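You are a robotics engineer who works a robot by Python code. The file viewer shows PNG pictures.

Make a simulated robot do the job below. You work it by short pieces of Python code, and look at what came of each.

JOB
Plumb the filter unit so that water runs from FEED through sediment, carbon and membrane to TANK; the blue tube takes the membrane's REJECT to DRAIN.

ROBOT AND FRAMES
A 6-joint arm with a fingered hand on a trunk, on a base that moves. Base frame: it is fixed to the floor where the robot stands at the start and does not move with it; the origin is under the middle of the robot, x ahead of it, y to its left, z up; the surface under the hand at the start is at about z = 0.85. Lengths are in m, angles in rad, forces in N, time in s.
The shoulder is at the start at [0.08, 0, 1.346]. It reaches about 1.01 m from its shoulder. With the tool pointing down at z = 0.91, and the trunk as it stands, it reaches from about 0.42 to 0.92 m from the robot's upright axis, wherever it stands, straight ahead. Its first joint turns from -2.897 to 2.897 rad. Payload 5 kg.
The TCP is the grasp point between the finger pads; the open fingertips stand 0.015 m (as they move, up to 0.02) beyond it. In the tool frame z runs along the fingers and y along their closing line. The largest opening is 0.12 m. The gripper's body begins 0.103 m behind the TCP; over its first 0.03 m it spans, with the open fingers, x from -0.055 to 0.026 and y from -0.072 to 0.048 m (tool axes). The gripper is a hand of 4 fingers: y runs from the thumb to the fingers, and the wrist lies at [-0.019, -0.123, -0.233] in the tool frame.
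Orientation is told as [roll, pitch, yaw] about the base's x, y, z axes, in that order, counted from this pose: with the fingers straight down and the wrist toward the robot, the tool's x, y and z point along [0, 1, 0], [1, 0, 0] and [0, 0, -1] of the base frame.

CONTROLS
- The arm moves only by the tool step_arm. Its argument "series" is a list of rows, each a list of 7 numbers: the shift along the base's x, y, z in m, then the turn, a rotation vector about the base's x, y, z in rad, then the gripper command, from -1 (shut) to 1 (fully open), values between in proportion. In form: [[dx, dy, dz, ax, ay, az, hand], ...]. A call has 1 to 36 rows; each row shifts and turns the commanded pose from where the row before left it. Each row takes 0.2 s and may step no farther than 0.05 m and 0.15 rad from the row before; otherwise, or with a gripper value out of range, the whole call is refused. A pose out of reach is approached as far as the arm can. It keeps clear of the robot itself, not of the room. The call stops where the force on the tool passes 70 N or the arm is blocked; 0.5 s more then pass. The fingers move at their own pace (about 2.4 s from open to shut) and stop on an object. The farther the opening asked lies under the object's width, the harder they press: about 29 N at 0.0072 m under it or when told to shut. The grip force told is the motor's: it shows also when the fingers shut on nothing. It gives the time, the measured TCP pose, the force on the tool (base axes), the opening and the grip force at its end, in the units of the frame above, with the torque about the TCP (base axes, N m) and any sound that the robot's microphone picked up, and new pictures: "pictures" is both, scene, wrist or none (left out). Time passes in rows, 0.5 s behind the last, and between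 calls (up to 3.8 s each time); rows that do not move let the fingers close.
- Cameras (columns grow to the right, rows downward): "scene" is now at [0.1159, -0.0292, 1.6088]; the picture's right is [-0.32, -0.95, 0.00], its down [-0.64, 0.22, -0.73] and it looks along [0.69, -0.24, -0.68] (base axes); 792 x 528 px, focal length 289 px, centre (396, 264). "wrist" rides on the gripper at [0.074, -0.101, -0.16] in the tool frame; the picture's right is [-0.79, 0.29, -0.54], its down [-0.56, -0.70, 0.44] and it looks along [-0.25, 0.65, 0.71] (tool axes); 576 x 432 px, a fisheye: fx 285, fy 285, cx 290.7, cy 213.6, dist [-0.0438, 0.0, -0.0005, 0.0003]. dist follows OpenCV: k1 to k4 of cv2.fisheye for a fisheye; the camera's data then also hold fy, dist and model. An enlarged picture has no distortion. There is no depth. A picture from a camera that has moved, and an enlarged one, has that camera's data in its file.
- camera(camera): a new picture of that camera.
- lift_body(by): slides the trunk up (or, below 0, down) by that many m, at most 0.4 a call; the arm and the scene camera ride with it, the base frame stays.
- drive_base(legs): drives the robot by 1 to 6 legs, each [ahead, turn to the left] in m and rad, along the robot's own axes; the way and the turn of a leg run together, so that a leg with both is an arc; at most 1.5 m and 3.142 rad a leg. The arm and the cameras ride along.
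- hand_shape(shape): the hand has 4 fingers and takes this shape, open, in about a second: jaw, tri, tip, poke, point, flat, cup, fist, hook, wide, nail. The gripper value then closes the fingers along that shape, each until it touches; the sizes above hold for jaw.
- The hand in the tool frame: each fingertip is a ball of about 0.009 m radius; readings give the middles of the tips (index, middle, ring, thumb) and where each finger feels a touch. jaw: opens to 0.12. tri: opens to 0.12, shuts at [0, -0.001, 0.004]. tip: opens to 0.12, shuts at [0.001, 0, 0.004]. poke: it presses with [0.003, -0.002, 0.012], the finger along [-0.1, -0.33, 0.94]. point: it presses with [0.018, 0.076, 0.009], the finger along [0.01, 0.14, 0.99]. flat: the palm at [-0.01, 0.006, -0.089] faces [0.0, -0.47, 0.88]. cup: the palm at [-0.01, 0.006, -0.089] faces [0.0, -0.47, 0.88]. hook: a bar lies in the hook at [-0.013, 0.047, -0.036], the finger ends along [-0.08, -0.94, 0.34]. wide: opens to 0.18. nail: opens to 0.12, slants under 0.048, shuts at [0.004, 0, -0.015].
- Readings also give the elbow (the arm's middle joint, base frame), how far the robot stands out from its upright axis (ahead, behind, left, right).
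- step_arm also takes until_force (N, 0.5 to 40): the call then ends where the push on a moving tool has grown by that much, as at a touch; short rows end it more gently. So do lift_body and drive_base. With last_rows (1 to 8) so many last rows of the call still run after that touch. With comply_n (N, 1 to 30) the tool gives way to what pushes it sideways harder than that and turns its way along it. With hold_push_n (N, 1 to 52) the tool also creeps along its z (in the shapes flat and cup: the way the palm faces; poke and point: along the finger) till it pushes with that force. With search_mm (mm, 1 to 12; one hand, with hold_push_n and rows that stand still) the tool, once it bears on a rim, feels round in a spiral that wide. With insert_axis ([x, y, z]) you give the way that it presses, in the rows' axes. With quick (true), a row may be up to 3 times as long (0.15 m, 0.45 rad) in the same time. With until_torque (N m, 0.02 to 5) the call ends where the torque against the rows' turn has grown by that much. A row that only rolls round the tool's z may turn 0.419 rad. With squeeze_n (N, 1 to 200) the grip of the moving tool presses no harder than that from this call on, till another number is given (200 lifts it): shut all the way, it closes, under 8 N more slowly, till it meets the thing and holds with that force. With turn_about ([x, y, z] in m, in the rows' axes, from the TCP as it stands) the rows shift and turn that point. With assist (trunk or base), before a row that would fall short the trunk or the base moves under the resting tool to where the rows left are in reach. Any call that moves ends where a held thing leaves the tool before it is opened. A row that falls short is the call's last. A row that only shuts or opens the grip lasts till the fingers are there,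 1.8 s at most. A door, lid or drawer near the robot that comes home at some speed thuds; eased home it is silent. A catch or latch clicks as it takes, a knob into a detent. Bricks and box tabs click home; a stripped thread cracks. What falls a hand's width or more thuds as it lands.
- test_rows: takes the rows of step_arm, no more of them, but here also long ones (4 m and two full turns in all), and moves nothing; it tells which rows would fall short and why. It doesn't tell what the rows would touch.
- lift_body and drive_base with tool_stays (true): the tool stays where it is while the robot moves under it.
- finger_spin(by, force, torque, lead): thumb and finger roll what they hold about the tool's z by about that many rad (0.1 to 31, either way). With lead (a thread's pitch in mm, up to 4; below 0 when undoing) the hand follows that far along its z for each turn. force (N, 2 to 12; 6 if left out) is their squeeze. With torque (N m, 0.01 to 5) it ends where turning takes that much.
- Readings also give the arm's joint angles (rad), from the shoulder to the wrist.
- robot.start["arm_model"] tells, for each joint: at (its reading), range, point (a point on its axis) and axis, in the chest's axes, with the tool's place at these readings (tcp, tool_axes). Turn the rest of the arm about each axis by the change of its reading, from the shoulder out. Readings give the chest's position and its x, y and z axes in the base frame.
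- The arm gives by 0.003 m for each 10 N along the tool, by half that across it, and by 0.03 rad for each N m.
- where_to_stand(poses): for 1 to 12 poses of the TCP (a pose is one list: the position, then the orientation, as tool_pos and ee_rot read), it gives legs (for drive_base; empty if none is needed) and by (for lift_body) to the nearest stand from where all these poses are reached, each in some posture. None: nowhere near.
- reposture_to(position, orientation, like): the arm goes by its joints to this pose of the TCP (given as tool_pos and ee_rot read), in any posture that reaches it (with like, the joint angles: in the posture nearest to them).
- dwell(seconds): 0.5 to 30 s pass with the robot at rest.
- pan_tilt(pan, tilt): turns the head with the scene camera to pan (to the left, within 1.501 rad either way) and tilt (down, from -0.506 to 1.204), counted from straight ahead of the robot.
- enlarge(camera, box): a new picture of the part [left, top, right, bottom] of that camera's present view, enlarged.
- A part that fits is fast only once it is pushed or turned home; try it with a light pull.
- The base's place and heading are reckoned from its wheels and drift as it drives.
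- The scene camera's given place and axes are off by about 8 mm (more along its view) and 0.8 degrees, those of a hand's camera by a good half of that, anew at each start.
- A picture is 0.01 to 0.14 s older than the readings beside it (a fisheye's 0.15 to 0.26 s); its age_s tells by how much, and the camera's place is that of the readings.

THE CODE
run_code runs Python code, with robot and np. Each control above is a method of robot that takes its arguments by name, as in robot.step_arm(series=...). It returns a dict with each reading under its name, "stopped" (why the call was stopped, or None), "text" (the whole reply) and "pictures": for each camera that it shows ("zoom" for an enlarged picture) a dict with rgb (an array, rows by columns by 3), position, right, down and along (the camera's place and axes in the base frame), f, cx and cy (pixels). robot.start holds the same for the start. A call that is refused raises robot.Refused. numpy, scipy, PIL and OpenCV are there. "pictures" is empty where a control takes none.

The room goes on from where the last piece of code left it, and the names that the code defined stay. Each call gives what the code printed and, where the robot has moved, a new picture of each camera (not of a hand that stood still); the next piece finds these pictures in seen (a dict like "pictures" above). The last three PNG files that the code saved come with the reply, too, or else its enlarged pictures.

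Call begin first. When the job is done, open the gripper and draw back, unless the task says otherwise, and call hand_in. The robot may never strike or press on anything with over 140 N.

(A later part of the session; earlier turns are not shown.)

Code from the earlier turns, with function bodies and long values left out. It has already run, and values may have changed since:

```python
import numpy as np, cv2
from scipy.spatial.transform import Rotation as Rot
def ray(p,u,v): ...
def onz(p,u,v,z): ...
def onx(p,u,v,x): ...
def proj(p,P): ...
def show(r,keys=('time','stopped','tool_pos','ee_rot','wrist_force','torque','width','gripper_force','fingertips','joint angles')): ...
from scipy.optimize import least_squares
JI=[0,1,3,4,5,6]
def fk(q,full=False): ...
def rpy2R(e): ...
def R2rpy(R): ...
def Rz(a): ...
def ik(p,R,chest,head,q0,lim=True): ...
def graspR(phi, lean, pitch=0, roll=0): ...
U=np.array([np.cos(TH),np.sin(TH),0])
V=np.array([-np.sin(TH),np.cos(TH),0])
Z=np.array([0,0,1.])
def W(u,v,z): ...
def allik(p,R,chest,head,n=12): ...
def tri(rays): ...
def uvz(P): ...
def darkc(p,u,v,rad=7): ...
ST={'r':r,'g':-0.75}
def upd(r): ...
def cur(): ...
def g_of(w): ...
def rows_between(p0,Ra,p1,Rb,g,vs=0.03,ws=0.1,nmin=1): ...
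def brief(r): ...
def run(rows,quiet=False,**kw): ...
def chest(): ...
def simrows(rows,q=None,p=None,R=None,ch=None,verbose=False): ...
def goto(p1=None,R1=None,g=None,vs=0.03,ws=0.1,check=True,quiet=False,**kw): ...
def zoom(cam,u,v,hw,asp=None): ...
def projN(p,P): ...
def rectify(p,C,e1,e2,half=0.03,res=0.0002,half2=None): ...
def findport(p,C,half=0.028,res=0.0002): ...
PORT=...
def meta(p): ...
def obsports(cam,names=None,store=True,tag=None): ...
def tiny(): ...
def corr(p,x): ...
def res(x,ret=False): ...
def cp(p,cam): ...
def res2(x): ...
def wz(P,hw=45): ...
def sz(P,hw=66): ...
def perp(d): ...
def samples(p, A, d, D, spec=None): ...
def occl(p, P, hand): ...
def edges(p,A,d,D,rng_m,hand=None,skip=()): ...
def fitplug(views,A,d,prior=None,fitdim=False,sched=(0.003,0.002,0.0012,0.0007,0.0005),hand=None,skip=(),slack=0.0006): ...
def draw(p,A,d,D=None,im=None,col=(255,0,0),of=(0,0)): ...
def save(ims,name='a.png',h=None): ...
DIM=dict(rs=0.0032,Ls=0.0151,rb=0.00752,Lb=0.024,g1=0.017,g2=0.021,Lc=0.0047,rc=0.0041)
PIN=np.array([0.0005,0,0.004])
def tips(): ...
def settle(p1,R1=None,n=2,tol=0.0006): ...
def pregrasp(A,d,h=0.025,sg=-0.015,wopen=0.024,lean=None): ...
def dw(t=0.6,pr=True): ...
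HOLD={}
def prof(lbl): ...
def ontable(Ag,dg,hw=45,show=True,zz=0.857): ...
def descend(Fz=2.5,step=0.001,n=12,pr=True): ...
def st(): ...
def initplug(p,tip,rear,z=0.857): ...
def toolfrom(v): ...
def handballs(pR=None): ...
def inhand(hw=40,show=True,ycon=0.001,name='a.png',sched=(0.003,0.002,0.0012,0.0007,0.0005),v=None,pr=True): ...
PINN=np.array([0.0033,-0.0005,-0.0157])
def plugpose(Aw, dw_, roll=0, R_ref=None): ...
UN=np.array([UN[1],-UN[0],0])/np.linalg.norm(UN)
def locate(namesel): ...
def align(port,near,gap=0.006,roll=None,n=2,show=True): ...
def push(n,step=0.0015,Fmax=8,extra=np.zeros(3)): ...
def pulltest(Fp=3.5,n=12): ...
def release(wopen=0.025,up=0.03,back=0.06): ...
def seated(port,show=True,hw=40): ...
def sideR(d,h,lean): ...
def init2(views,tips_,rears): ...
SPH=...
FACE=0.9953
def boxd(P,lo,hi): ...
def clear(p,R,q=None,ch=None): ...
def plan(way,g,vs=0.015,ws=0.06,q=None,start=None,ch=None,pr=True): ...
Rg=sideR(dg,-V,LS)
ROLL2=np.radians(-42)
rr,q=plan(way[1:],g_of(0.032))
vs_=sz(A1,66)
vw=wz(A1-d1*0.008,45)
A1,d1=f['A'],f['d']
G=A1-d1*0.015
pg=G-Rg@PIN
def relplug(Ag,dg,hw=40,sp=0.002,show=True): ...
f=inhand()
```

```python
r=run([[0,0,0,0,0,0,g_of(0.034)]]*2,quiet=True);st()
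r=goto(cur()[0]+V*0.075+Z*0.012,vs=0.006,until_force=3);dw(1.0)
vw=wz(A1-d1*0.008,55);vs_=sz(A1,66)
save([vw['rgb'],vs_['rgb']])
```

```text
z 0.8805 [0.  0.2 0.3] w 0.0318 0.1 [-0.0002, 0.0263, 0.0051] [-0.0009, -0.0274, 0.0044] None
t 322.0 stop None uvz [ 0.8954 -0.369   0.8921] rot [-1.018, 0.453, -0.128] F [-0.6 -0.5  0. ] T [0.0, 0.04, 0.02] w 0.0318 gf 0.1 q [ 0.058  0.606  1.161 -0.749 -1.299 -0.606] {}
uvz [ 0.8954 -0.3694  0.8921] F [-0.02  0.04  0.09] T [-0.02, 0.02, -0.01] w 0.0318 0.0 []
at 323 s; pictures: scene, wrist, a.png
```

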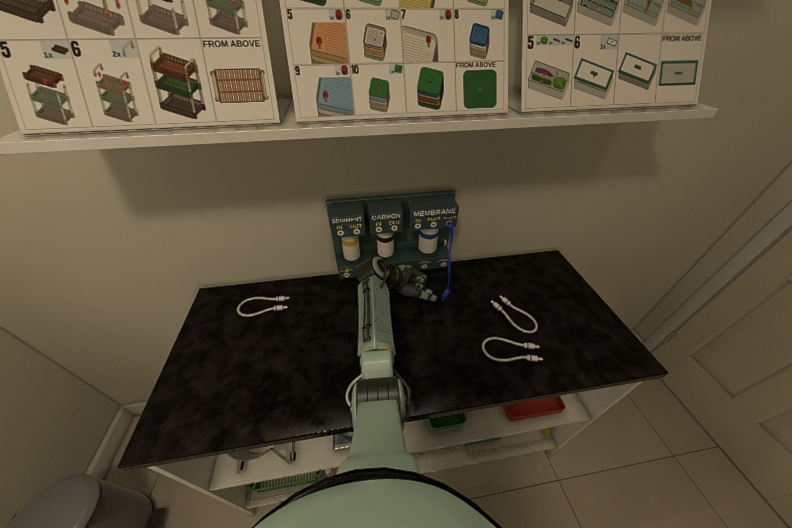

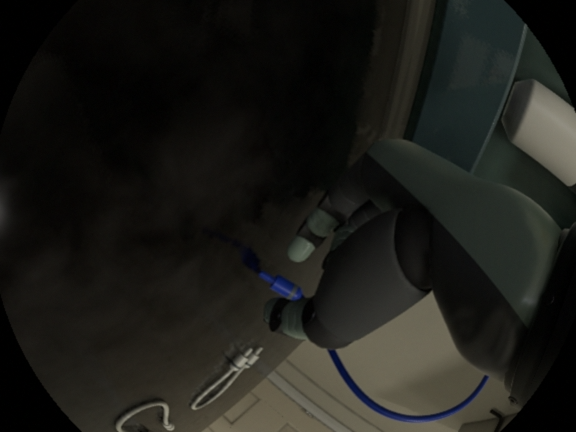

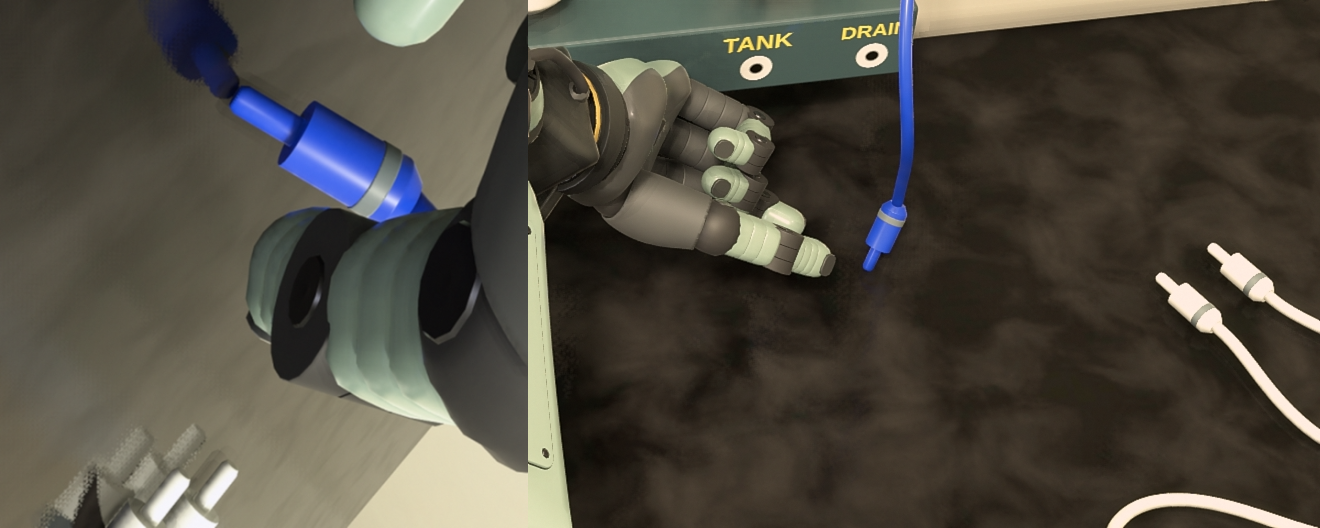

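```python
A1,d1=init2([vw,vs_],[(256,109),(340,269)],[(450,215),(370,204)])
f=fitplug([vw,vs_],A1,d1,hand=handballs(),sched=(0.002,0.0012,0.0007));A1,d1=f['A'],f['d']
print(uvz(f['A']),uvz(f['d']),f['n'],f['inl'],f['offs'])
SPHN=[x for x in SPH if x[0] not in('ipip',)]+[('idip',(0.003,0.04,-0.02),0.0105),('ipip',(0,0.062,-0.043),0.012),('tip_',(0.003,-0.052,-0.024),0.0125),('it',(0.004,0.021,-0.015),0.011),('tt',(0.003,-0.022,-0.016),0.011)]
SPHT=list(SPH[:9])+[('it',(0.001,0.024,0.006),0.011),('tt',(0,-0.026,0.004),0.012)]
G=A1-d1*0.015
for shp,sp,pin,ln in (('nail',SPHN,PINN,24),('tip',SPHT,PIN,31)):
    SPH=sp
    for psi in (-130,-110,-90,-70,-50,-30):
        h=U*np.cos(np.radians(psi))+V*np.sin(np.radians(psi));R=sideR(d1,h,np.radians(ln));p=G-R@pin
        print(shp,psi,'y',uvz(R[:,1]),clear(p,R),[np.round(q[JI],2) for q in allik(p,R,*chest(),3)])
save([draw(vw,f['A'],f['d'],of=f['offs'][0])],h=300)
```

```text
tip [ 0.8951 -0.4163  0.8538] rear [ 0.911  -0.4341  0.8889] len 0.0425 [0.0005 0.0005] [0.0009 0.0009]
[ 0.9026 -0.4265  0.8644] [-0.3524  0.4313 -0.8305] 162 152 [[-0.0003 -0.0001]
 [ 0.0036 -0.001 ]]
nail -130 y [ 0.6397 -0.5368 -0.5502] (np.float64(-0.062), 'wrist', 'can') []
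nail -110 y [ 0.8142 -0.2963 -0.4993] (np.float64(-0.0112), 'palm2', 'rail') []
nail -90 y [ 0.9206 -0.     -0.3906] (np.float64(0.0037), 'idip', 'table') [array([ 0.26,  0.74,  0.98, -0.45, -1.24, -0.59]), array([0.26, 0.74, 0.98, 2.69, 1.24, 2.55])]
nail -70 y [ 0.9175  0.334  -0.2159] (np.float64(0.0103), 'it', 'table') [array([ 0.37,  0.6 ,  1.24, -0.04, -1.15, -0.99])]
nail -50 y [0.766  0.6428 0.0087] (np.float64(0.0151), 'it', 'table') [array([ 0.52,  0.56,  1.24,  0.5 , -1.13, -1.48])]
nail -30 y [0.4865 0.8426 0.2311] (np.float64(0.0093), 'tip_', 'table') [array([ 0.65,  0.67,  0.95,  0.99, -1.24, -2.01]), array([ 0.65,  0.67,  0.95, -2.15,  1.24,  1.13])]
tip -130 y [ 0.6397 -0.5368 -0.5502] (np.float64(-0.068), 'wrist', 'can') []
tip -110 y [ 0.8142 -0.2963 -0.4993] (np.float64(-0.0216), 'palm2', 'rail') []
tip -90 y [ 0.9206 -0.     -0.3906] (np.float64(0.0047), 'it', 'table') [array([ 0.27,  0.79,  0.96, -0.36, -1.32, -0.57])]
tip -70 y [ 0.9175  0.334  -0.2159] (np.float64(0.0087), 'it', 'table') [array([ 0.38,  0.65,  1.23,  0.03, -1.28, -0.95])]
tip -50 y [0.766  0.6428 0.0087] (np.float64(0.014), 'it', 'table') [array([ 0.53,  0.61,  1.24,  0.51, -1.27, -1.4 ])]
tip -30 y [0.4865 0.8426 0.2311] (np.float64(0.0091), 'tt', 'table') [array([ 0.66,  0.71,  0.95,  0.95, -1.36, -1.89])]
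at 323 s; pictures: a.png
```

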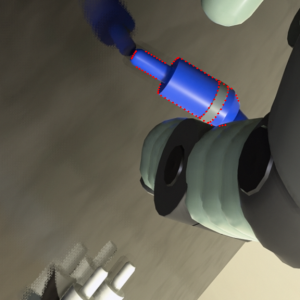

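```python
def sz(P,hw=66,pr=False):
    full=robot.camera(camera='scene')['pictures']['scene'];fc=cp(full,'scene');u,v=projN(fc,P)
    z=cp(zoom('scene',u,v,hw),'scene')
    c=projN(fc,W(FACE,-0.3,1.0));zp=cp(zoom('scene',c[0],c[1],90),'scene');rs=[]
    for n in PORT:
        uv=projN(zp,PORT[n])
        if not(15<uv[0]<777 and 15<uv[1]<513): continue
        f=findport(zp,PORT[n],half=0.022)
        if f is not None: rs.append((n,f[0]))
    if rs:
        def res(x):
            q=corr(zp,x);out=[]
            for n,uv in rs:
                o,d=ray(q,*uv);e=PORT[n]-o;out.append(np.cross(d,e)/0.0003)
            return np.r_[np.concatenate(out),x/np.array([1e-3]*3+[2e-3]*3)]
        so=least_squares(res,np.zeros(6),x_scale=1e-3,loss='soft_l1');z=corr(z,so.x)
        if pr: print('scene fix',len(rs),so.x,'max res',np.abs(so.fun[:-6]).max())
    elif pr: print('no ports seen')
    return z
def fitplug2(views,A,d,**kw):
    return fitplug(views,A,d,slack=1e-5,**kw)
vs_=sz(A1,pr=True)
f=fitplug([vw,vs_],A1,d1,hand=handballs(),sched=(0.004,0.003,0.002,0.0012,0.0007));print(uvz(f['A']),uvz(f['d']),f['n'],f['inl'],f['offs']);A1,d1=f['A'],f['d']
SPH=SPHN
r=goto(cur()[0]+V*0.06+Z*0.05-U*0.03,quiet=True)
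upd(robot.hand_shape(shape='nail'));run([[0,0,0,0,0,0,g_of(0.028)]]*2,quiet=True)
def hdir(psi): return U*np.cos(np.radians(psi))+V*np.sin(np.radians(psi))
LS=np.radians(23);Rg=sideR(d1,hdir(-65),LS);nn=Rg@np.array([-np.sin(LS),0,np.cos(LS)]);G=A1-d1*0.015
pg=G-nn*0.0025-Rg@PINN
rr,q=plan([(pg-nn*0.07+Z*0.03,Rg),(pg-nn*0.03+Z*0.008,Rg)],ST['g'],vs=0.01)
for x in rr: r=run(x)
dw();vw=wz(A1-d1*0.008,45);vs_=sz(A1,pr=True)
f=fitplug([vw,vs_],A1,d1,hand=handballs(),sched=(0.003,0.002,0.0012,0.0007));print(uvz(f['A']),uvz(f['d']),f['n'],f['inl'],f['offs'])
save([draw(vw,f['A'],f['d'],of=f['offs'][0]),draw(vs_,f['A'],f['d'],of=f['offs'][1])[114:414,200:550]],h=400)
```

```text
scene fix 9 [ 0.      0.     -0.0002  0.0001  0.      0.0002] max res 0.25427060143523583
[ 0.9026 -0.4264  0.8644] [-0.3527  0.4317 -0.8302] 162 152 [[-0.0003 -0.0001]
 [ 0.0035 -0.001 ]]
10 rows err 0.0000 jump 0.08 (np.float64(0.0412), 'ipip', 'rail') [ 0.32  0.52  1.56  0.02 -1.36 -1.02]
6 rows err 0.0000 jump 0.03 (np.float64(0.0302), 'ipip', 'rail') [ 0.37  0.54  1.4   0.05 -1.22 -1.07]
t 330.9 stop None uvz [ 0.8917 -0.3859  0.9346] rot [-0.602, 0.163, 0.315] F [ 0.2  0.1 -0.3] T [-0.04, -0.02, 0.0] w 0.029 gf 0.0 q [ 0.323  0.52   1.569  0.017 -1.361 -1.023] {}
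t 332.9 stop None uvz [ 0.9021 -0.4174  0.89  ] rot [-0.603, 0.164, 0.315] F [-0.  -0.7 -0.2] T [0.01, 0.01, -0.04] w 0.029 gf 0.1 q [ 0.367  0.534  1.408  0.047 -1.22  -1.07 ] {}
uvz [ 0.9018 -0.4174  0.8902] F [-0.01 -0.05  0.01] T [0.0, -0.01, 0.01] w 0.029 0.0 []
scene fix 7 [ 0.0001 -0.     -0.0002  0.      0.      0.0002] max res 0.1559416421102744
[ 0.9033 -0.4254  0.8647] [-0.3541  0.4255 -0.8328] 85 76 [[ 0.      0.0004]
 [-0.0004  0.    ]]
at 334 s; pictures: scene, wrist, a.png
```

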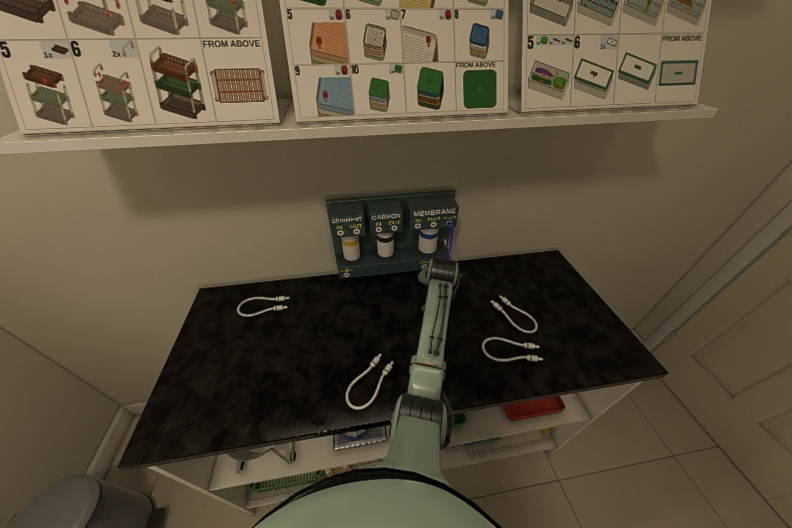

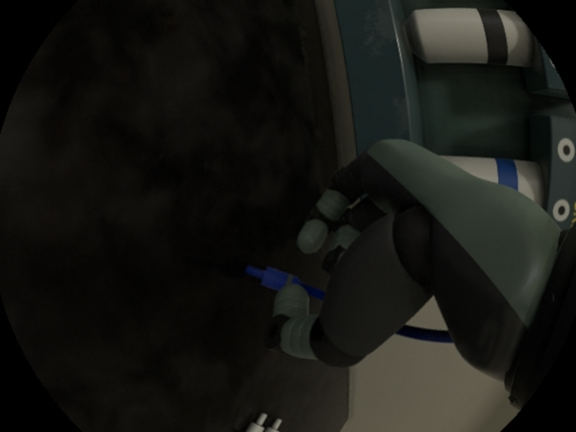

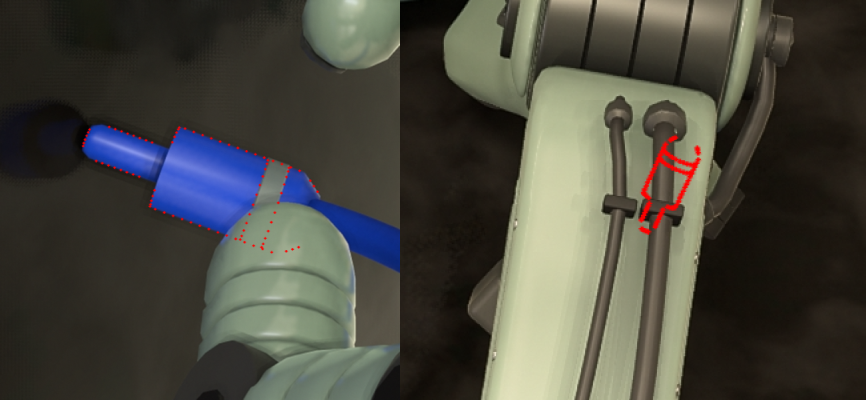

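```python
def fitplug(views,A,d,prior=None,sched=(0.003,0.002,0.0012,0.0007,0.0005),hand=None,skip=(),slack=0.0006,zs=0.0025,fitdim=False):
    D=DIM;A=np.array(A,float);d=np.array(d,float)/np.linalg.norm(d);nv=len(views);offs=np.zeros((nv,3));REP=16
    rays=[(A-p['position'])/np.linalg.norm(A-p['position']) for p in views];dist=[np.linalg.norm(A-p['position']) for p in views]
    def shifted(i,of):
        p=views[i];q=dict(p);q['position']=p['position']+p['right']*of[0]+p['down']*of[1]+rays[i]*of[2];return q
    for p in views:
        if '_b' not in p: p['_b']=cv2.GaussianBlur(p['rgb'].astype(np.float32),(0,0),0.9)
    sig=np.array([[slack,slack,zs*dd/0.2] for dd in dist])
    for rg in sched:
        E=[edges(shifted(i,offs[i]),A,d,D,rg,hand,skip) for i in range(nv)];a,b=perp(d)
        def unpack(x):
            dd=d+a*x[3]+b*x[4];dd/=np.linalg.norm(dd);return A+x[:3],dd,offs+x[5:].reshape(-1,3)
        def f(x):
            A2,d2,of=unpack(x);out=[]
            for i,(spec,tg,n,ok,ppm) in enumerate(E):
                q=shifted(i,of[i]);_,P,_=samples(q,A2,d2,D,spec);out.append((((projN(q,P)-tg)*n).sum(1)/max(0.7,0.00012*ppm))[ok])
            pr=(of/sig).ravel()
            if prior: pr=np.r_[pr,prior(A2,d2)]
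            out.append(np.tile(pr/np.sqrt(REP),REP))
            return np.concatenate(out)
        so=least_squares(f,np.zeros(5+3*nv),x_scale=np.r_[[1e-3]*3,0.03,0.03,[1e-3]*(3*nv)],loss='cauchy',f_scale=max(1,rg/0.0008),max_nfev=15)
        A,d,offs=unpack(so.x)
    ne=sum(e[3].sum() for e in E)
    return dict(A=A,d=d,D=D,offs=offs,n=int(ne),inl=int((np.abs(so.fun[:ne])<1.5).sum()))
A1=W(0.9007,-0.4230,0.8655);d1=f['d']
def graspcheck(Ag,dg,off=0.0035,sp=0.001,show=True):
    f=relplug(Ag,dg,sp=sp,show=show);p,R=toolfrom(f['v']);dd=f['dd'];n=np.array([-dd[2],0,dd[0]])
    f['err']=f['err']-R@n*off;print('move by (tool)',R.T@f['err'],'depth bias',f['offs'][0,2]);return f
f=graspcheck(A1,d1,show=False)
p,R=cur();pg=p+f['err']
r=goto(pg-nn*0.012+Z*0.002,vs=0.006,quiet=True)
r=goto(pg,vs=0.003,until_force=3);st()
f=graspcheck(A1,d1)
```

```text
A [0.0109 0.0013 0.0239] lean 22.8 yaw -0.1 s -0.0222 axis-mid [-0.0132  0.0023  0.0314] 65 63 world [ 0.9016 -0.4236  0.8663] [-0.3557  0.4259 -0.832 ]
move by (tool) [-0.0052  0.0023  0.031 ] depth bias -0.003104537530911955
t 336.9 stop None uvz [ 0.9114 -0.4373  0.866 ] rot [-0.604, 0.165, 0.316] F [-1.4 -0.9 -0.6] T [-0.03, 0.04, 0.03] w 0.029 gf 0.1 q [ 0.393  0.562  1.292  0.068 -1.129 -1.101] {}
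z 0.8662 [-0.2  0.  -0.1] w 0.029 0.2 [0.0035, 0.0225, -0.0154] [0.0036, -0.0244, -0.0168] None
A [ 0.0114 -0.0021 -0.0061] lean 3.7 yaw -7.8 s -0.0086 axis-mid [-0.0006  0.      0.0094] 80 74 world [ 0.9012 -0.427   0.866 ] [-0.5446  0.6011 -0.5849]
move by (tool) [-0.0067  0.0009  0.0055] depth bias -0.010157113811809403
at 338 s; pictures: scene, wrist, a.png
```

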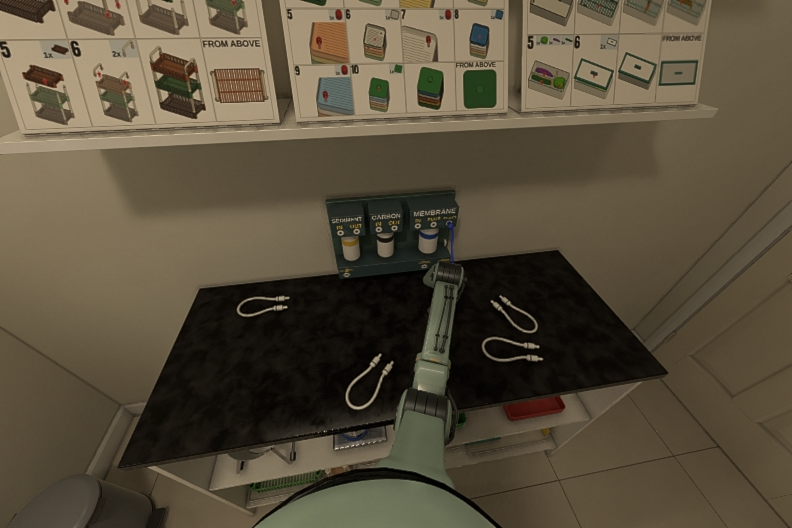

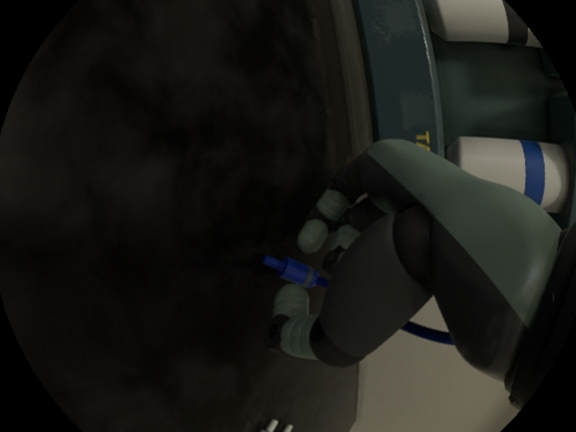

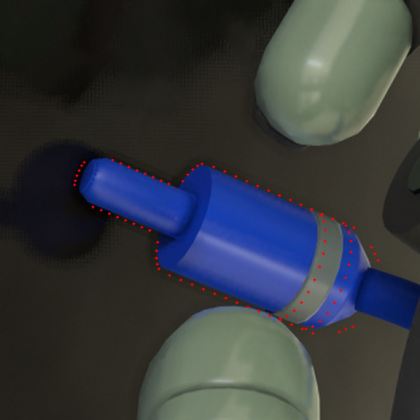

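```python
r=goto(cur()[0]-nn*0.05+Z*0.02,vs=0.006,quiet=True)
R_=sideR(-Z*0.87-U*0.5,-V,np.radians(31))
r=goto(W(0.89,-0.33,0.92),R_,quiet=True)
upd(robot.hand_shape(shape='tip'));run([[0,0,0,0,0,0,g_of(0.030)]]*2,quiet=True);SPH=SPHT
dw();vw=wz(A1-d1*0.008,50);vs_=sz(A1,pr=True)
save([vw['rgb'],vs_['rgb']],h=528)
```

```text
uvz [ 0.89   -0.3312  0.9209] F [-0.32  0.04  0.26] T [0.01, -0.03, 0.03] w 0.0266 0.1 []
scene fix 8 [-0.      0.     -0.0002  0.0001  0.0001  0.0001] max res 0.17789197812303112
at 347 s; pictures: scene, wrist, a.png
```

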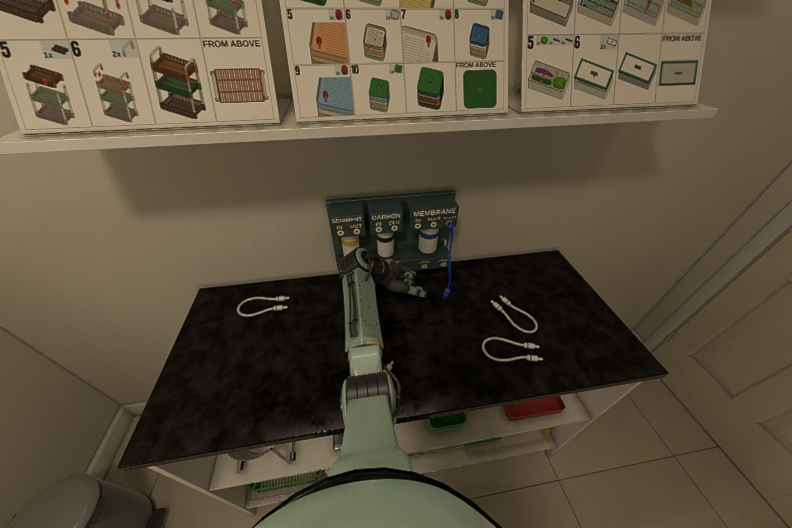

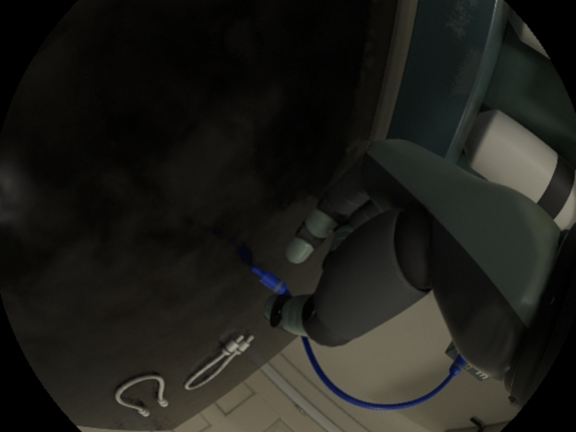

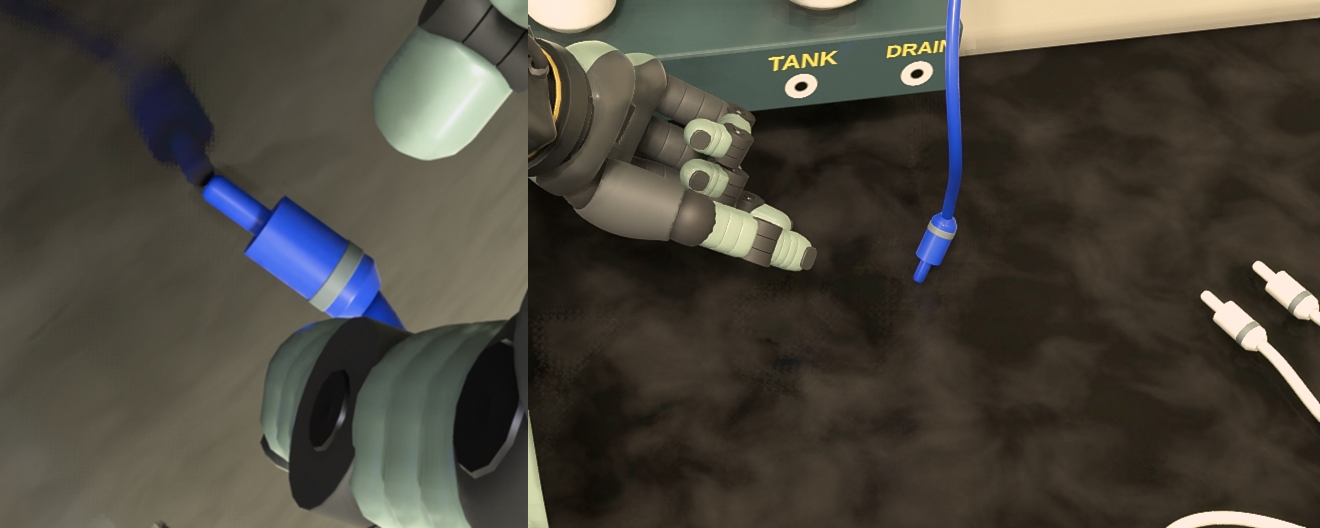

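```python
f=fitplug([vw,vs_],A1,d1,sched=(0.004,0.003,0.002,0.0012,0.0007));print(uvz(f['A']),uvz(f['d']),f['n'],f['inl'],f['offs']);A1,d1=f['A'],f['d']
LS=np.radians(30);Rg=sideR(d1,hdir(-84),LS);nn=Rg@np.array([-np.sin(LS),0,np.cos(LS)]);G=A1-d1*0.015
PIN=np.array([0.0008,-0.001,0.004])
pg=G-nn*0.0025-Rg@PIN
rr,q=plan([(pg-nn*0.04+Z*0.015,Rg),(pg-nn*0.015+Z*0.003,Rg),(pg,Rg)],ST['g'],vs=0.008)
for x in rr[:2]: r=run(x,quiet=True)
r=goto(pg,Rg,vs=0.003,until_force=3);st()
def check2(Ag,dg,off=0.0025,show=True,pin=None):
    vw=wz(Ag-dg*0.008,45);vs_=sz(Ag)
    pw,Rw=toolfrom(vw);pc,Rc=cur();sh=(pc-pw)/2;vw['position']=vw['position']+sh;pw=pw+sh
    f=fitplug([vw,vs_],Ag,dg,hand=handballs((pw,Rw)),prior=lambda A,d:list((A-Ag)/0.004),slack=0.0004)
    a=Rw.T@(f['A']-pw);dd=Rw.T@f['d'];ft=np.array(ST['r']['fingertips']);mid=(ft[0]+ft[3])/2;t=(mid-a)@dd;n=np.array([-dd[2],0,dd[0]]);c=a+dd*t-mid
    print('A',a,'lean %.1f yaw %.1f'%(np.degrees(np.arctan2(dd[2],dd[0])),np.degrees(np.arcsin(dd[1]))),'s %.4f depth %.4f y %.4f'%(t,c@n,c[1]),f['n'],f['inl'],'world',uvz(f['A']),uvz(f['d']),'offs',f['offs'].ravel())
    f['a']=a;f['dd']=dd;f['err']=Rw@(a-dd*0.015-mid-n*off)
    if show:
        im=draw(vs_,f['A'],f['d'],of=f['offs'][1])
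        for t_ in (ft[0],ft[3]):
            P=pw+Rw@t_;u_,v_=projN(vs_,P);cv2.circle(im,(int(u_),int(v_)),int(0.009*vs_['f']/((P-vs_['position'])@vs_['along'])),(255,255,0),1)
        u_,v_=projN(vs_,f['A']).astype(int)
        save([draw(vw,f['A'],f['d'],of=f['offs'][0]),im[max(0,v_-100):v_+60,max(0,u_-100):u_+80]],h=420)
    return f
f=check2(A1,d1)
```

```text
[ 0.9058 -0.4269  0.8657] [-0.3112  0.3932 -0.8652] 178 170 [[-0.0007 -0.0001 -0.0026]
 [ 0.     -0.0007  0.0095]]
9 rows err 0.0000 jump 0.05 (np.float64(0.0154), 'imcp', 'rail') [ 0.22  0.68  1.25 -0.32 -1.37 -0.65]
4 rows err 0.0000 jump 0.02 (np.float64(0.0145), 'imcp', 'rail') [ 0.26  0.68  1.18 -0.3  -1.3  -0.67]
3 rows err 0.0000 jump 0.01 (np.float64(0.0096), 'it', 'table') [ 0.28  0.69  1.14 -0.29 -1.26 -0.68]
t 353.1 stop None uvz [ 0.9133 -0.429   0.8829] rot [-0.609, 0.298, -0.022] F [-0.5 -0.1  1.4] T [0.0, -0.02, 0.01] w 0.0266 gf 0.1 q [ 0.278  0.686  1.14  -0.295 -1.257 -0.672] {}
z 0.8829 [ 0.2  0.1 -0.4] w 0.0266 0.0 [0.0014, 0.0252, 0.0044] [0.0006, -0.0252, 0.0039] None
A [ 0.0127 -0.0021  0.0128] lean 31.1 yaw 0.3 s -0.0145 depth 0.0014 y -0.0022 117 112 world [ 0.905  -0.4265  0.8666] [-0.3056  0.373  -0.8761] offs [-0.0005 -0.0001 -0.0032  0.0002 -0.0004  0.0119]
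at 356 s; pictures: scene, wrist, a.png
```

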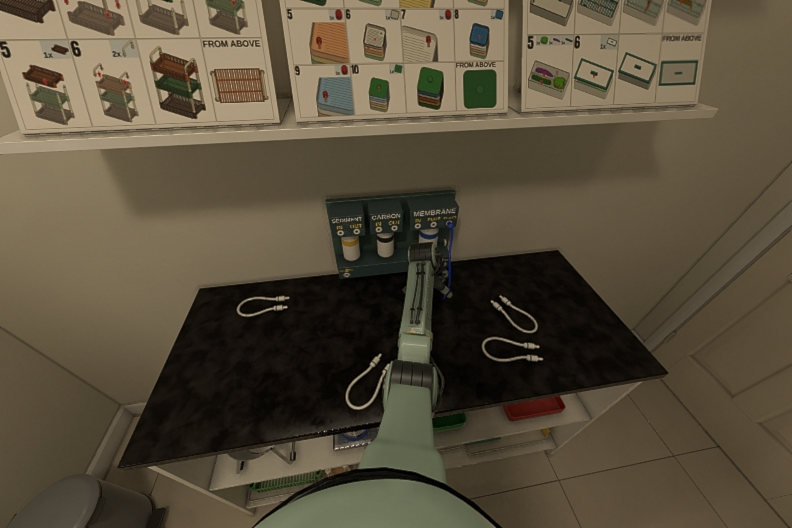

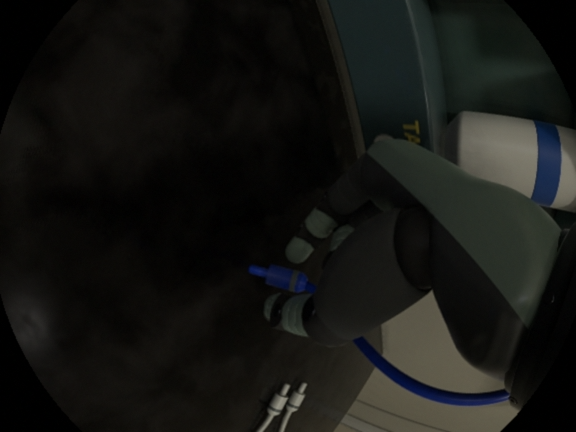

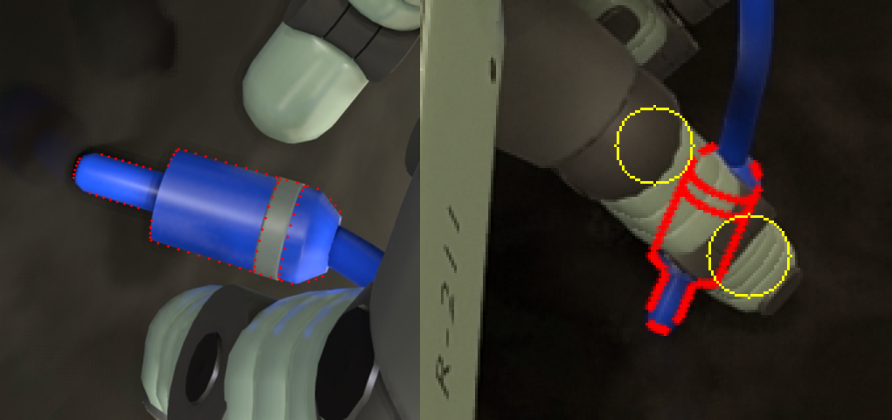

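```python
r=run([list(-nn*0.0009)+[0,0,0,ST['g']]],quiet=True)
def depth_from_touch(lean):
    r=ST['r'];t=r.get('touch')
    if not t or t[0] is None or t[3] is None: return None
    ft=np.array(r['fingertips']);n=np.array([-np.sin(lean),0,np.cos(lean)]);half=(ft[0][1]-ft[3][1])/2
    return [round(float((np.array(t[i])-ft[i])@n/abs(t[i][1]-ft[i][1])*half)*1000,1) for i in (0,3)]
r=run([[0,0,0,0,0,0,-1]]*4,squeeze_n=6,quiet=True);st();print(depth_from_touch(LS));st();print(depth_from_touch(LS))
HOLD.update(A=f['a']+np.array([-0.0005,0,0.0008]),d=f['dd'])
f=inhand()
```

```text
z 0.8823 [-0.1 -0.2 -0. ] w 0.002 5.9 [0.0025, 0.0108, 0.0057] [-0.0003, -0.0151, 0.0032] [[0.0001, 0.0053, 0.0093], None, None, [-0.0014, -0.0077, 0.0074]]
[10.2, 7.3]
z 0.8823 [-0.2 -0.3 -0.1] w 0.002 5.8 [0.0025, 0.0108, 0.0057] [-0.0003, -0.0151, 0.0032] [[-0.0002, 0.0048, 0.0089], None, None, [-0.0012, -0.0075, 0.0072]]
[8.9, 6.7]
BAD A [0.0112 0.0009 0.0156] lean 27.2 yaw 4.3 s -0.0143 axis-mid [-0.0026  0.002   0.0046] n 21 13 | world [ 0.9082 -0.4262  0.8646] [-0.2355  0.4439 -0.8646]
at 362 s; pictures: scene, wrist, a.png
```

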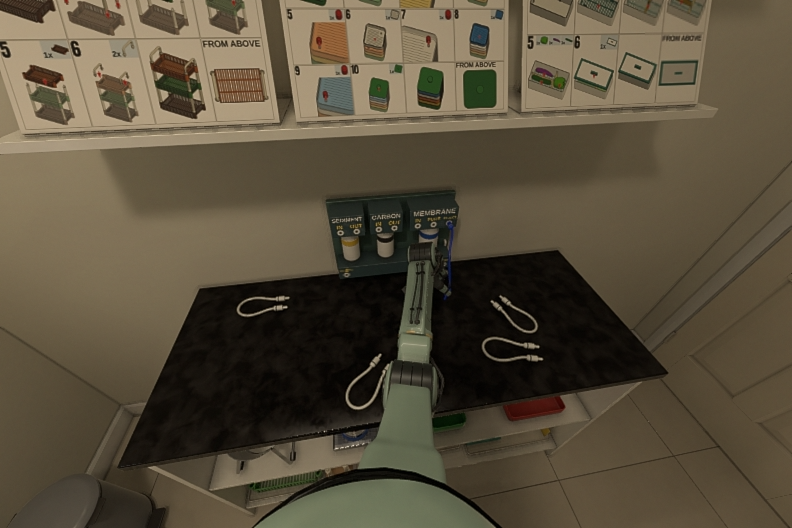

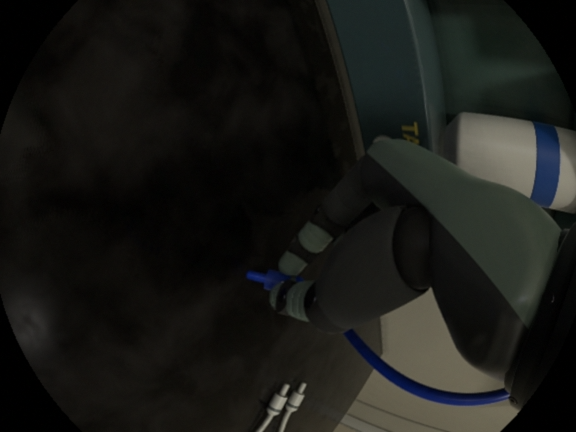

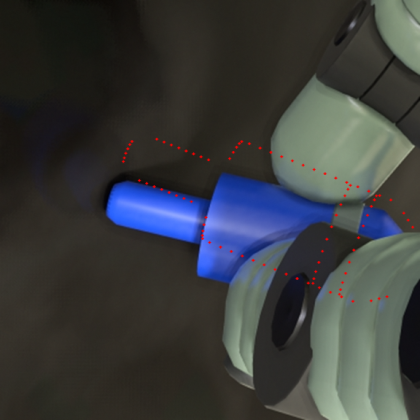

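```python
r=run([[0,0,0,0,0,0,g_of(0.024)]]*2,quiet=True);st()
f=check2(A1,d1,off=0.0002,show=False)
e=f['err']+cur()[1][:,1]*0.0012;print(cur()[1].T@e)
r=run([list(e/2)+[0,0,0,ST['g']]]*2,quiet=True);st()
f=check2(f['A'],f['d'],off=0.0002)
```

```text
z 0.8823 [ 0.2 -0.3  0.3] w 0.0241 0.1 [0.0017, 0.0207, 0.005] [-0.0007, -0.0221, 0.0033] None
A [ 0.0104 -0.0038  0.0183] lean 28.3 yaw -3.9 s -0.0156 depth 0.0077 y -0.0021 104 102 world [ 0.9035 -0.4294  0.8639] [-0.3725  0.4134 -0.8309] offs [-0.0003  0.     -0.0009  0.     -0.0004  0.0024]
[-0.0032 -0.0009  0.0069]
z 0.8774 [-0.1 -0.2  0.4] w 0.0241 0.0 [0.0017, 0.0207, 0.005] [-0.0007, -0.0221, 0.0033] None
A [ 0.0137 -0.0031  0.0092] lean 28.2 yaw -4.1 s -0.0141 depth -0.0018 y -0.0014 113 111 world [ 0.9031 -0.4293  0.8644] [-0.3758  0.4148 -0.8287] offs [-0.0004 -0.0001 -0.0026  0.0002 -0.0003  0.0023]
at 365 s; pictures: scene, wrist, a.png
```

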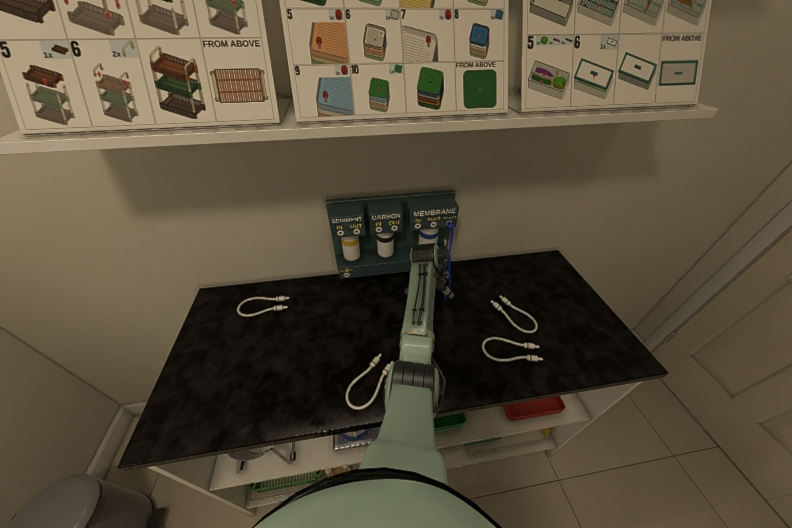

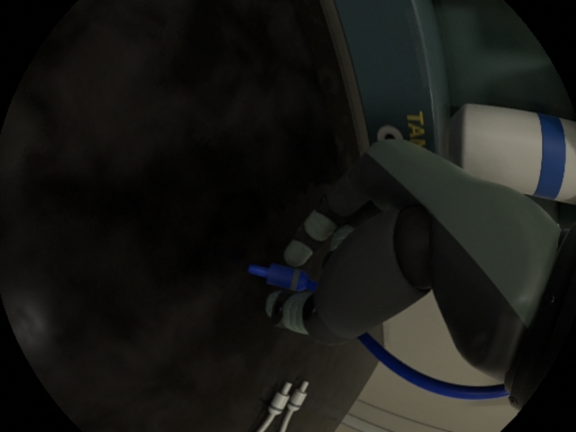

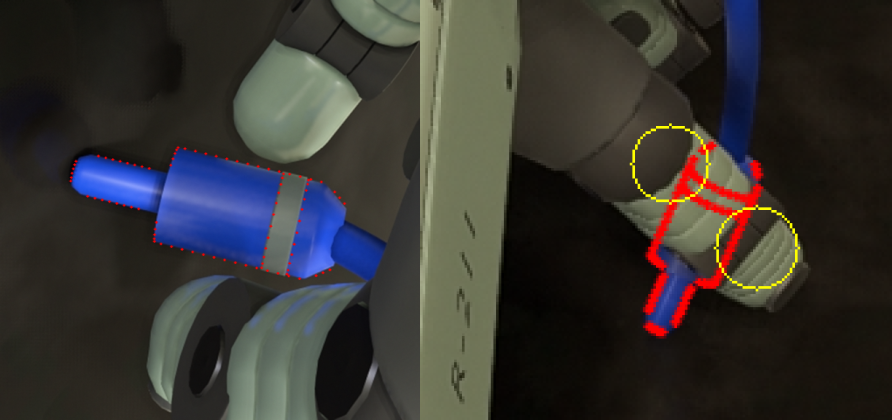

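```python
r=run([list(-nn*0.0016)+[0,0,0,ST['g']]],quiet=True);st()
f=check2(f['A'],f['d'],off=0.0002,show=False)
r=run([[0,0,0,0,0,0,-1]]*4,squeeze_n=15,quiet=True);st();print(depth_from_touch(LS));st();print(depth_from_touch(LS))
HOLD.update(A=f['a'],d=f['dd'])
f=inhand(sched=(0.004,0.003,0.002,0.0012,0.0007,0.0005))
```

```text
z 0.8803 [ 0.2 -0.2  0.1] w 0.0241 0.0 [0.0017, 0.0207, 0.005] [-0.0007, -0.0221, 0.0033] None
A [ 0.0135 -0.0032  0.0119] lean 28.3 yaw -4.0 s -0.0153 depth 0.0007 y -0.0014 109 106 world [ 0.9031 -0.4292  0.8653] [-0.3737  0.4115 -0.8313] offs [-0.001  -0.     -0.0019  0.0002 -0.0009  0.002 ]
z 0.8803 [ 0.1 -0.2 -0.2] w 0.0095 15.2 [0.0026, 0.0116, 0.0048] [0.0001, -0.0159, 0.0031] [[0.0005, 0.0053, 0.0064], None, None, [-0.0007, -0.0092, 0.0033]]
[5.3, 1.2]
z 0.8803 [-0.2  0.   0.2] w 0.0095 15.3 [0.0026, 0.0116, 0.0048] [0.0001, -0.0159, 0.0031] [[0.0007, 0.0058, 0.0057], None, None, [0.0005, -0.0091, 0.0041]]
[4.1, 1.3]
inhand A [ 0.0119 -0.0034  0.0133] lean 27.9 yaw -5.0 s -0.0138 axis-mid [-0.0015 -0.0001  0.0029] n 59 53 | world [ 0.9031 -0.4316  0.8659] [-0.3893  0.4145 -0.8226]
at 369 s; pictures: scene, wrist, a.png
```

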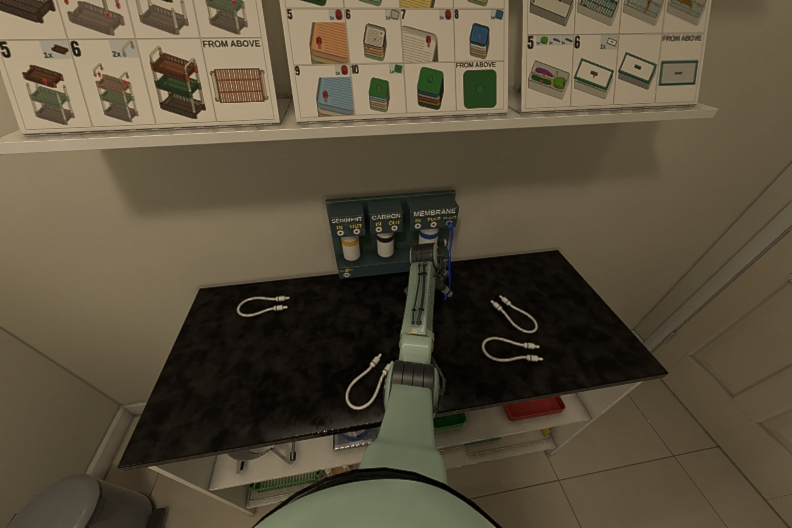

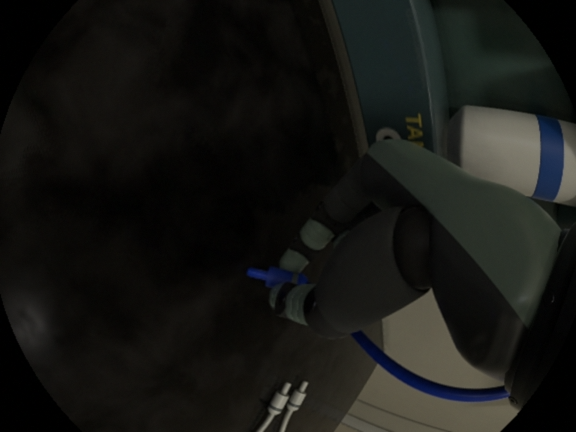

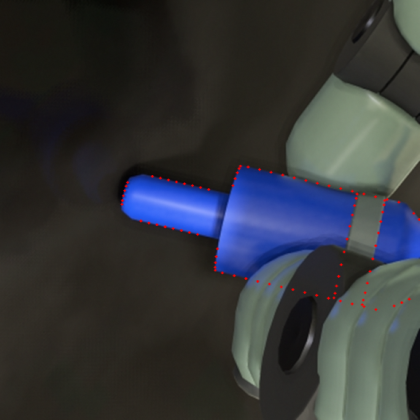

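```python
from scipy.spatial.transform import Slerp
def slerp(Ra,Rb,t): return Slerp([0,1],Rot.from_matrix([Ra,Rb]))(t).as_matrix()
p0,Ra=cur()
pf,Rf=plugpose(PORT['drain']-UN*0.05,UN,ROLL2)
Rm=slerp(Ra,Rf,0.5);print('mid dir',uvz(Rm@HOLD['d']))
way=[(p0+Z*0.03-U*0.01,Ra),(W(0.895,-0.435,0.935),Rm),(W(0.91,-0.44,0.935),Rf),(pf,Rf),(pf+UN*0.05,Rf)]
rr,q=plan(way,-1,vs=0.005,ws=0.04)
r=run(rr[0],until_force=4);r=run(rr[1],until_force=4);st();f=inhand(show=False)
z=sz(cur()[0]+Z*0.06,80);save([z['rgb']],h=420)
```

```text
mid dir [ 0.5514  0.4521 -0.7011]
7 rows err 0.0000 jump 0.02 (np.float64(0.0113), 'it', 'table') [ 0.29  0.67  1.25 -0.28 -1.34 -0.71]
25 rows err 0.0000 jump 0.05 (np.float64(0.0276), 'imcp', 'rail') [ 0.26  0.39  1.56 -0.63 -0.98  0.3 ]
25 rows err 0.0000 jump 0.07 (np.float64(0.0525), 'tt', 'table') [ 0.12  0.46  1.18 -1.42 -1.13  1.86]
4 rows err 0.0000 jump 0.03 (np.float64(0.0494), 'tt', 'table') [ 0.11  0.51  1.08 -1.45 -1.13  1.91]
10 rows err 0.0000 jump 0.04 (np.float64(0.0007), 'tt', 'rail') [ 0.1   0.7   0.75 -1.51 -1.13  2.07]
t 371.0 stop None uvz [ 0.9006 -0.4315  0.9096] rot [-0.609, 0.298, -0.022] F [-0.5  0.1  0.1] T [0.01, 0.02, 0.0] w 0.0095 gf 15.0 q [ 0.29   0.67   1.251 -0.279 -1.344 -0.71 ] {'touch': [[0.0003, 0.0057, 0.0059], None, None, [-0.0005, -0.0092, 0.0042]]}
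t 376.5 stop None uvz [ 0.8949 -0.436   0.935 ] rot [-0.346, -0.448, -0.662] F [ 0.6  0.3 -0.7] T [0.02, 0.04, 0.0] w 0.0095 gf 15.3 q [ 0.257  0.394  1.56  -0.63  -0.984  0.302] {'touch': [[0.0012, 0.0058, 0.0058], None, None, [-0.0004, -0.0091, 0.0039]]}
z 0.9351 [ 0.4 -0.3 -0.1] w 0.0095 14.7 [0.0026, 0.0116, 0.0048] [0.0001, -0.0159, 0.0031] [[0.0013, 0.0058, 0.0054], None, None, [0.0005, -0.0087, 0.0044]]
inhand A [ 0.0119 -0.0035  0.0132] lean 27.7 yaw -5.3 s -0.0137 axis-mid [-0.0015 -0.0001  0.0029] n 57 53 | world [ 0.9014 -0.4325  0.9205] [ 0.5457  0.4541 -0.7043]
at 377 s; pictures: scene, wrist, a.png
```

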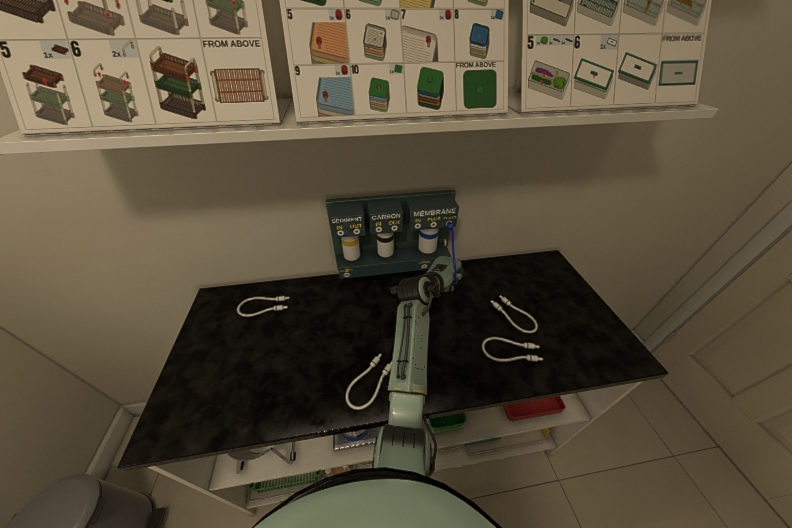

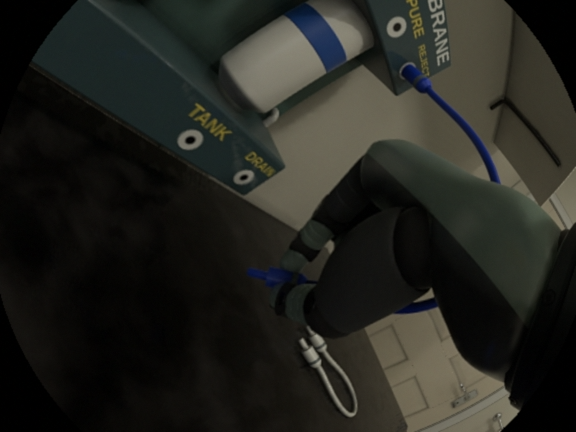

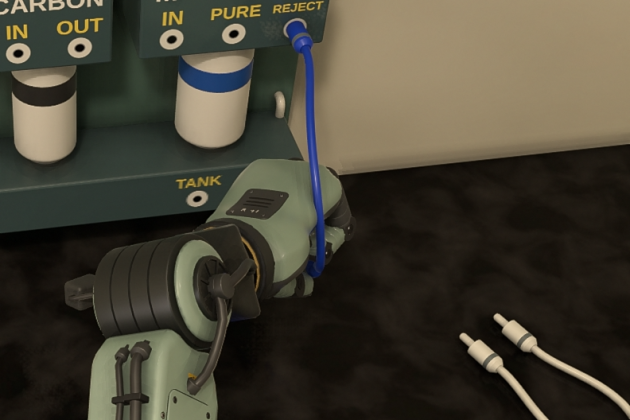

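```python
r=run(rr[2],until_force=4)
if not r['stopped']: r=run(rr[3],until_force=4)
st()
rows,p1,R1=align('drain',['tank','drain'],n=1)
z=sz(cur()[0]+Z*0.06,80);save([draw(HOLD['v'],HOLD['f']['A'],HOLD['f']['d']),z['rgb']],h=420)
```

```text
t 379.2 stop stopped in row 8: the force on the tool changed by as much as was asked; the commanded pose now lies on the row's line, as far along as the tool got uvz [ 0.8996 -0.4367  0.9358] rot [-0.185, -0.585, -0.9] F [ 0.9 -0.5  0.4] T [0.08, 0.26, -0.06] w 0.0095 gf 14.9 q [ 0.22   0.38   1.511 -0.852 -0.944  0.691] {'touch': [[0.0014, 0.0063, 0.0057], None, None, [-0.0002, -0.009, 0.0039]]}
z 0.9358 [ 2.  -0.7  0.9] w 0.0095 15.2 [0.0026, 0.0116, 0.0048] [0.0001, -0.0159, 0.0031] [[0.0011, 0.0058, 0.0061], None, None, [-0.0005, -0.0091, 0.0038]]
inhand A [ 0.0118 -0.0034  0.0134] lean 28.3 yaw -4.9 s -0.0138 axis-mid [-0.0016 -0.0001  0.003 ] n 59 51 | world [ 0.9093 -0.4345  0.9214] [ 0.7382  0.3595 -0.5709]
locate [('tank', 0.02), ('drain', 0.04)] shift [ 0.     -0.0001  0.0005]
tip rel port [-0.0749  0.0099 -0.0121] dir [ 0.7382  0.3595 -0.5709]
at 380 s; pictures: scene, wrist, a.png
```

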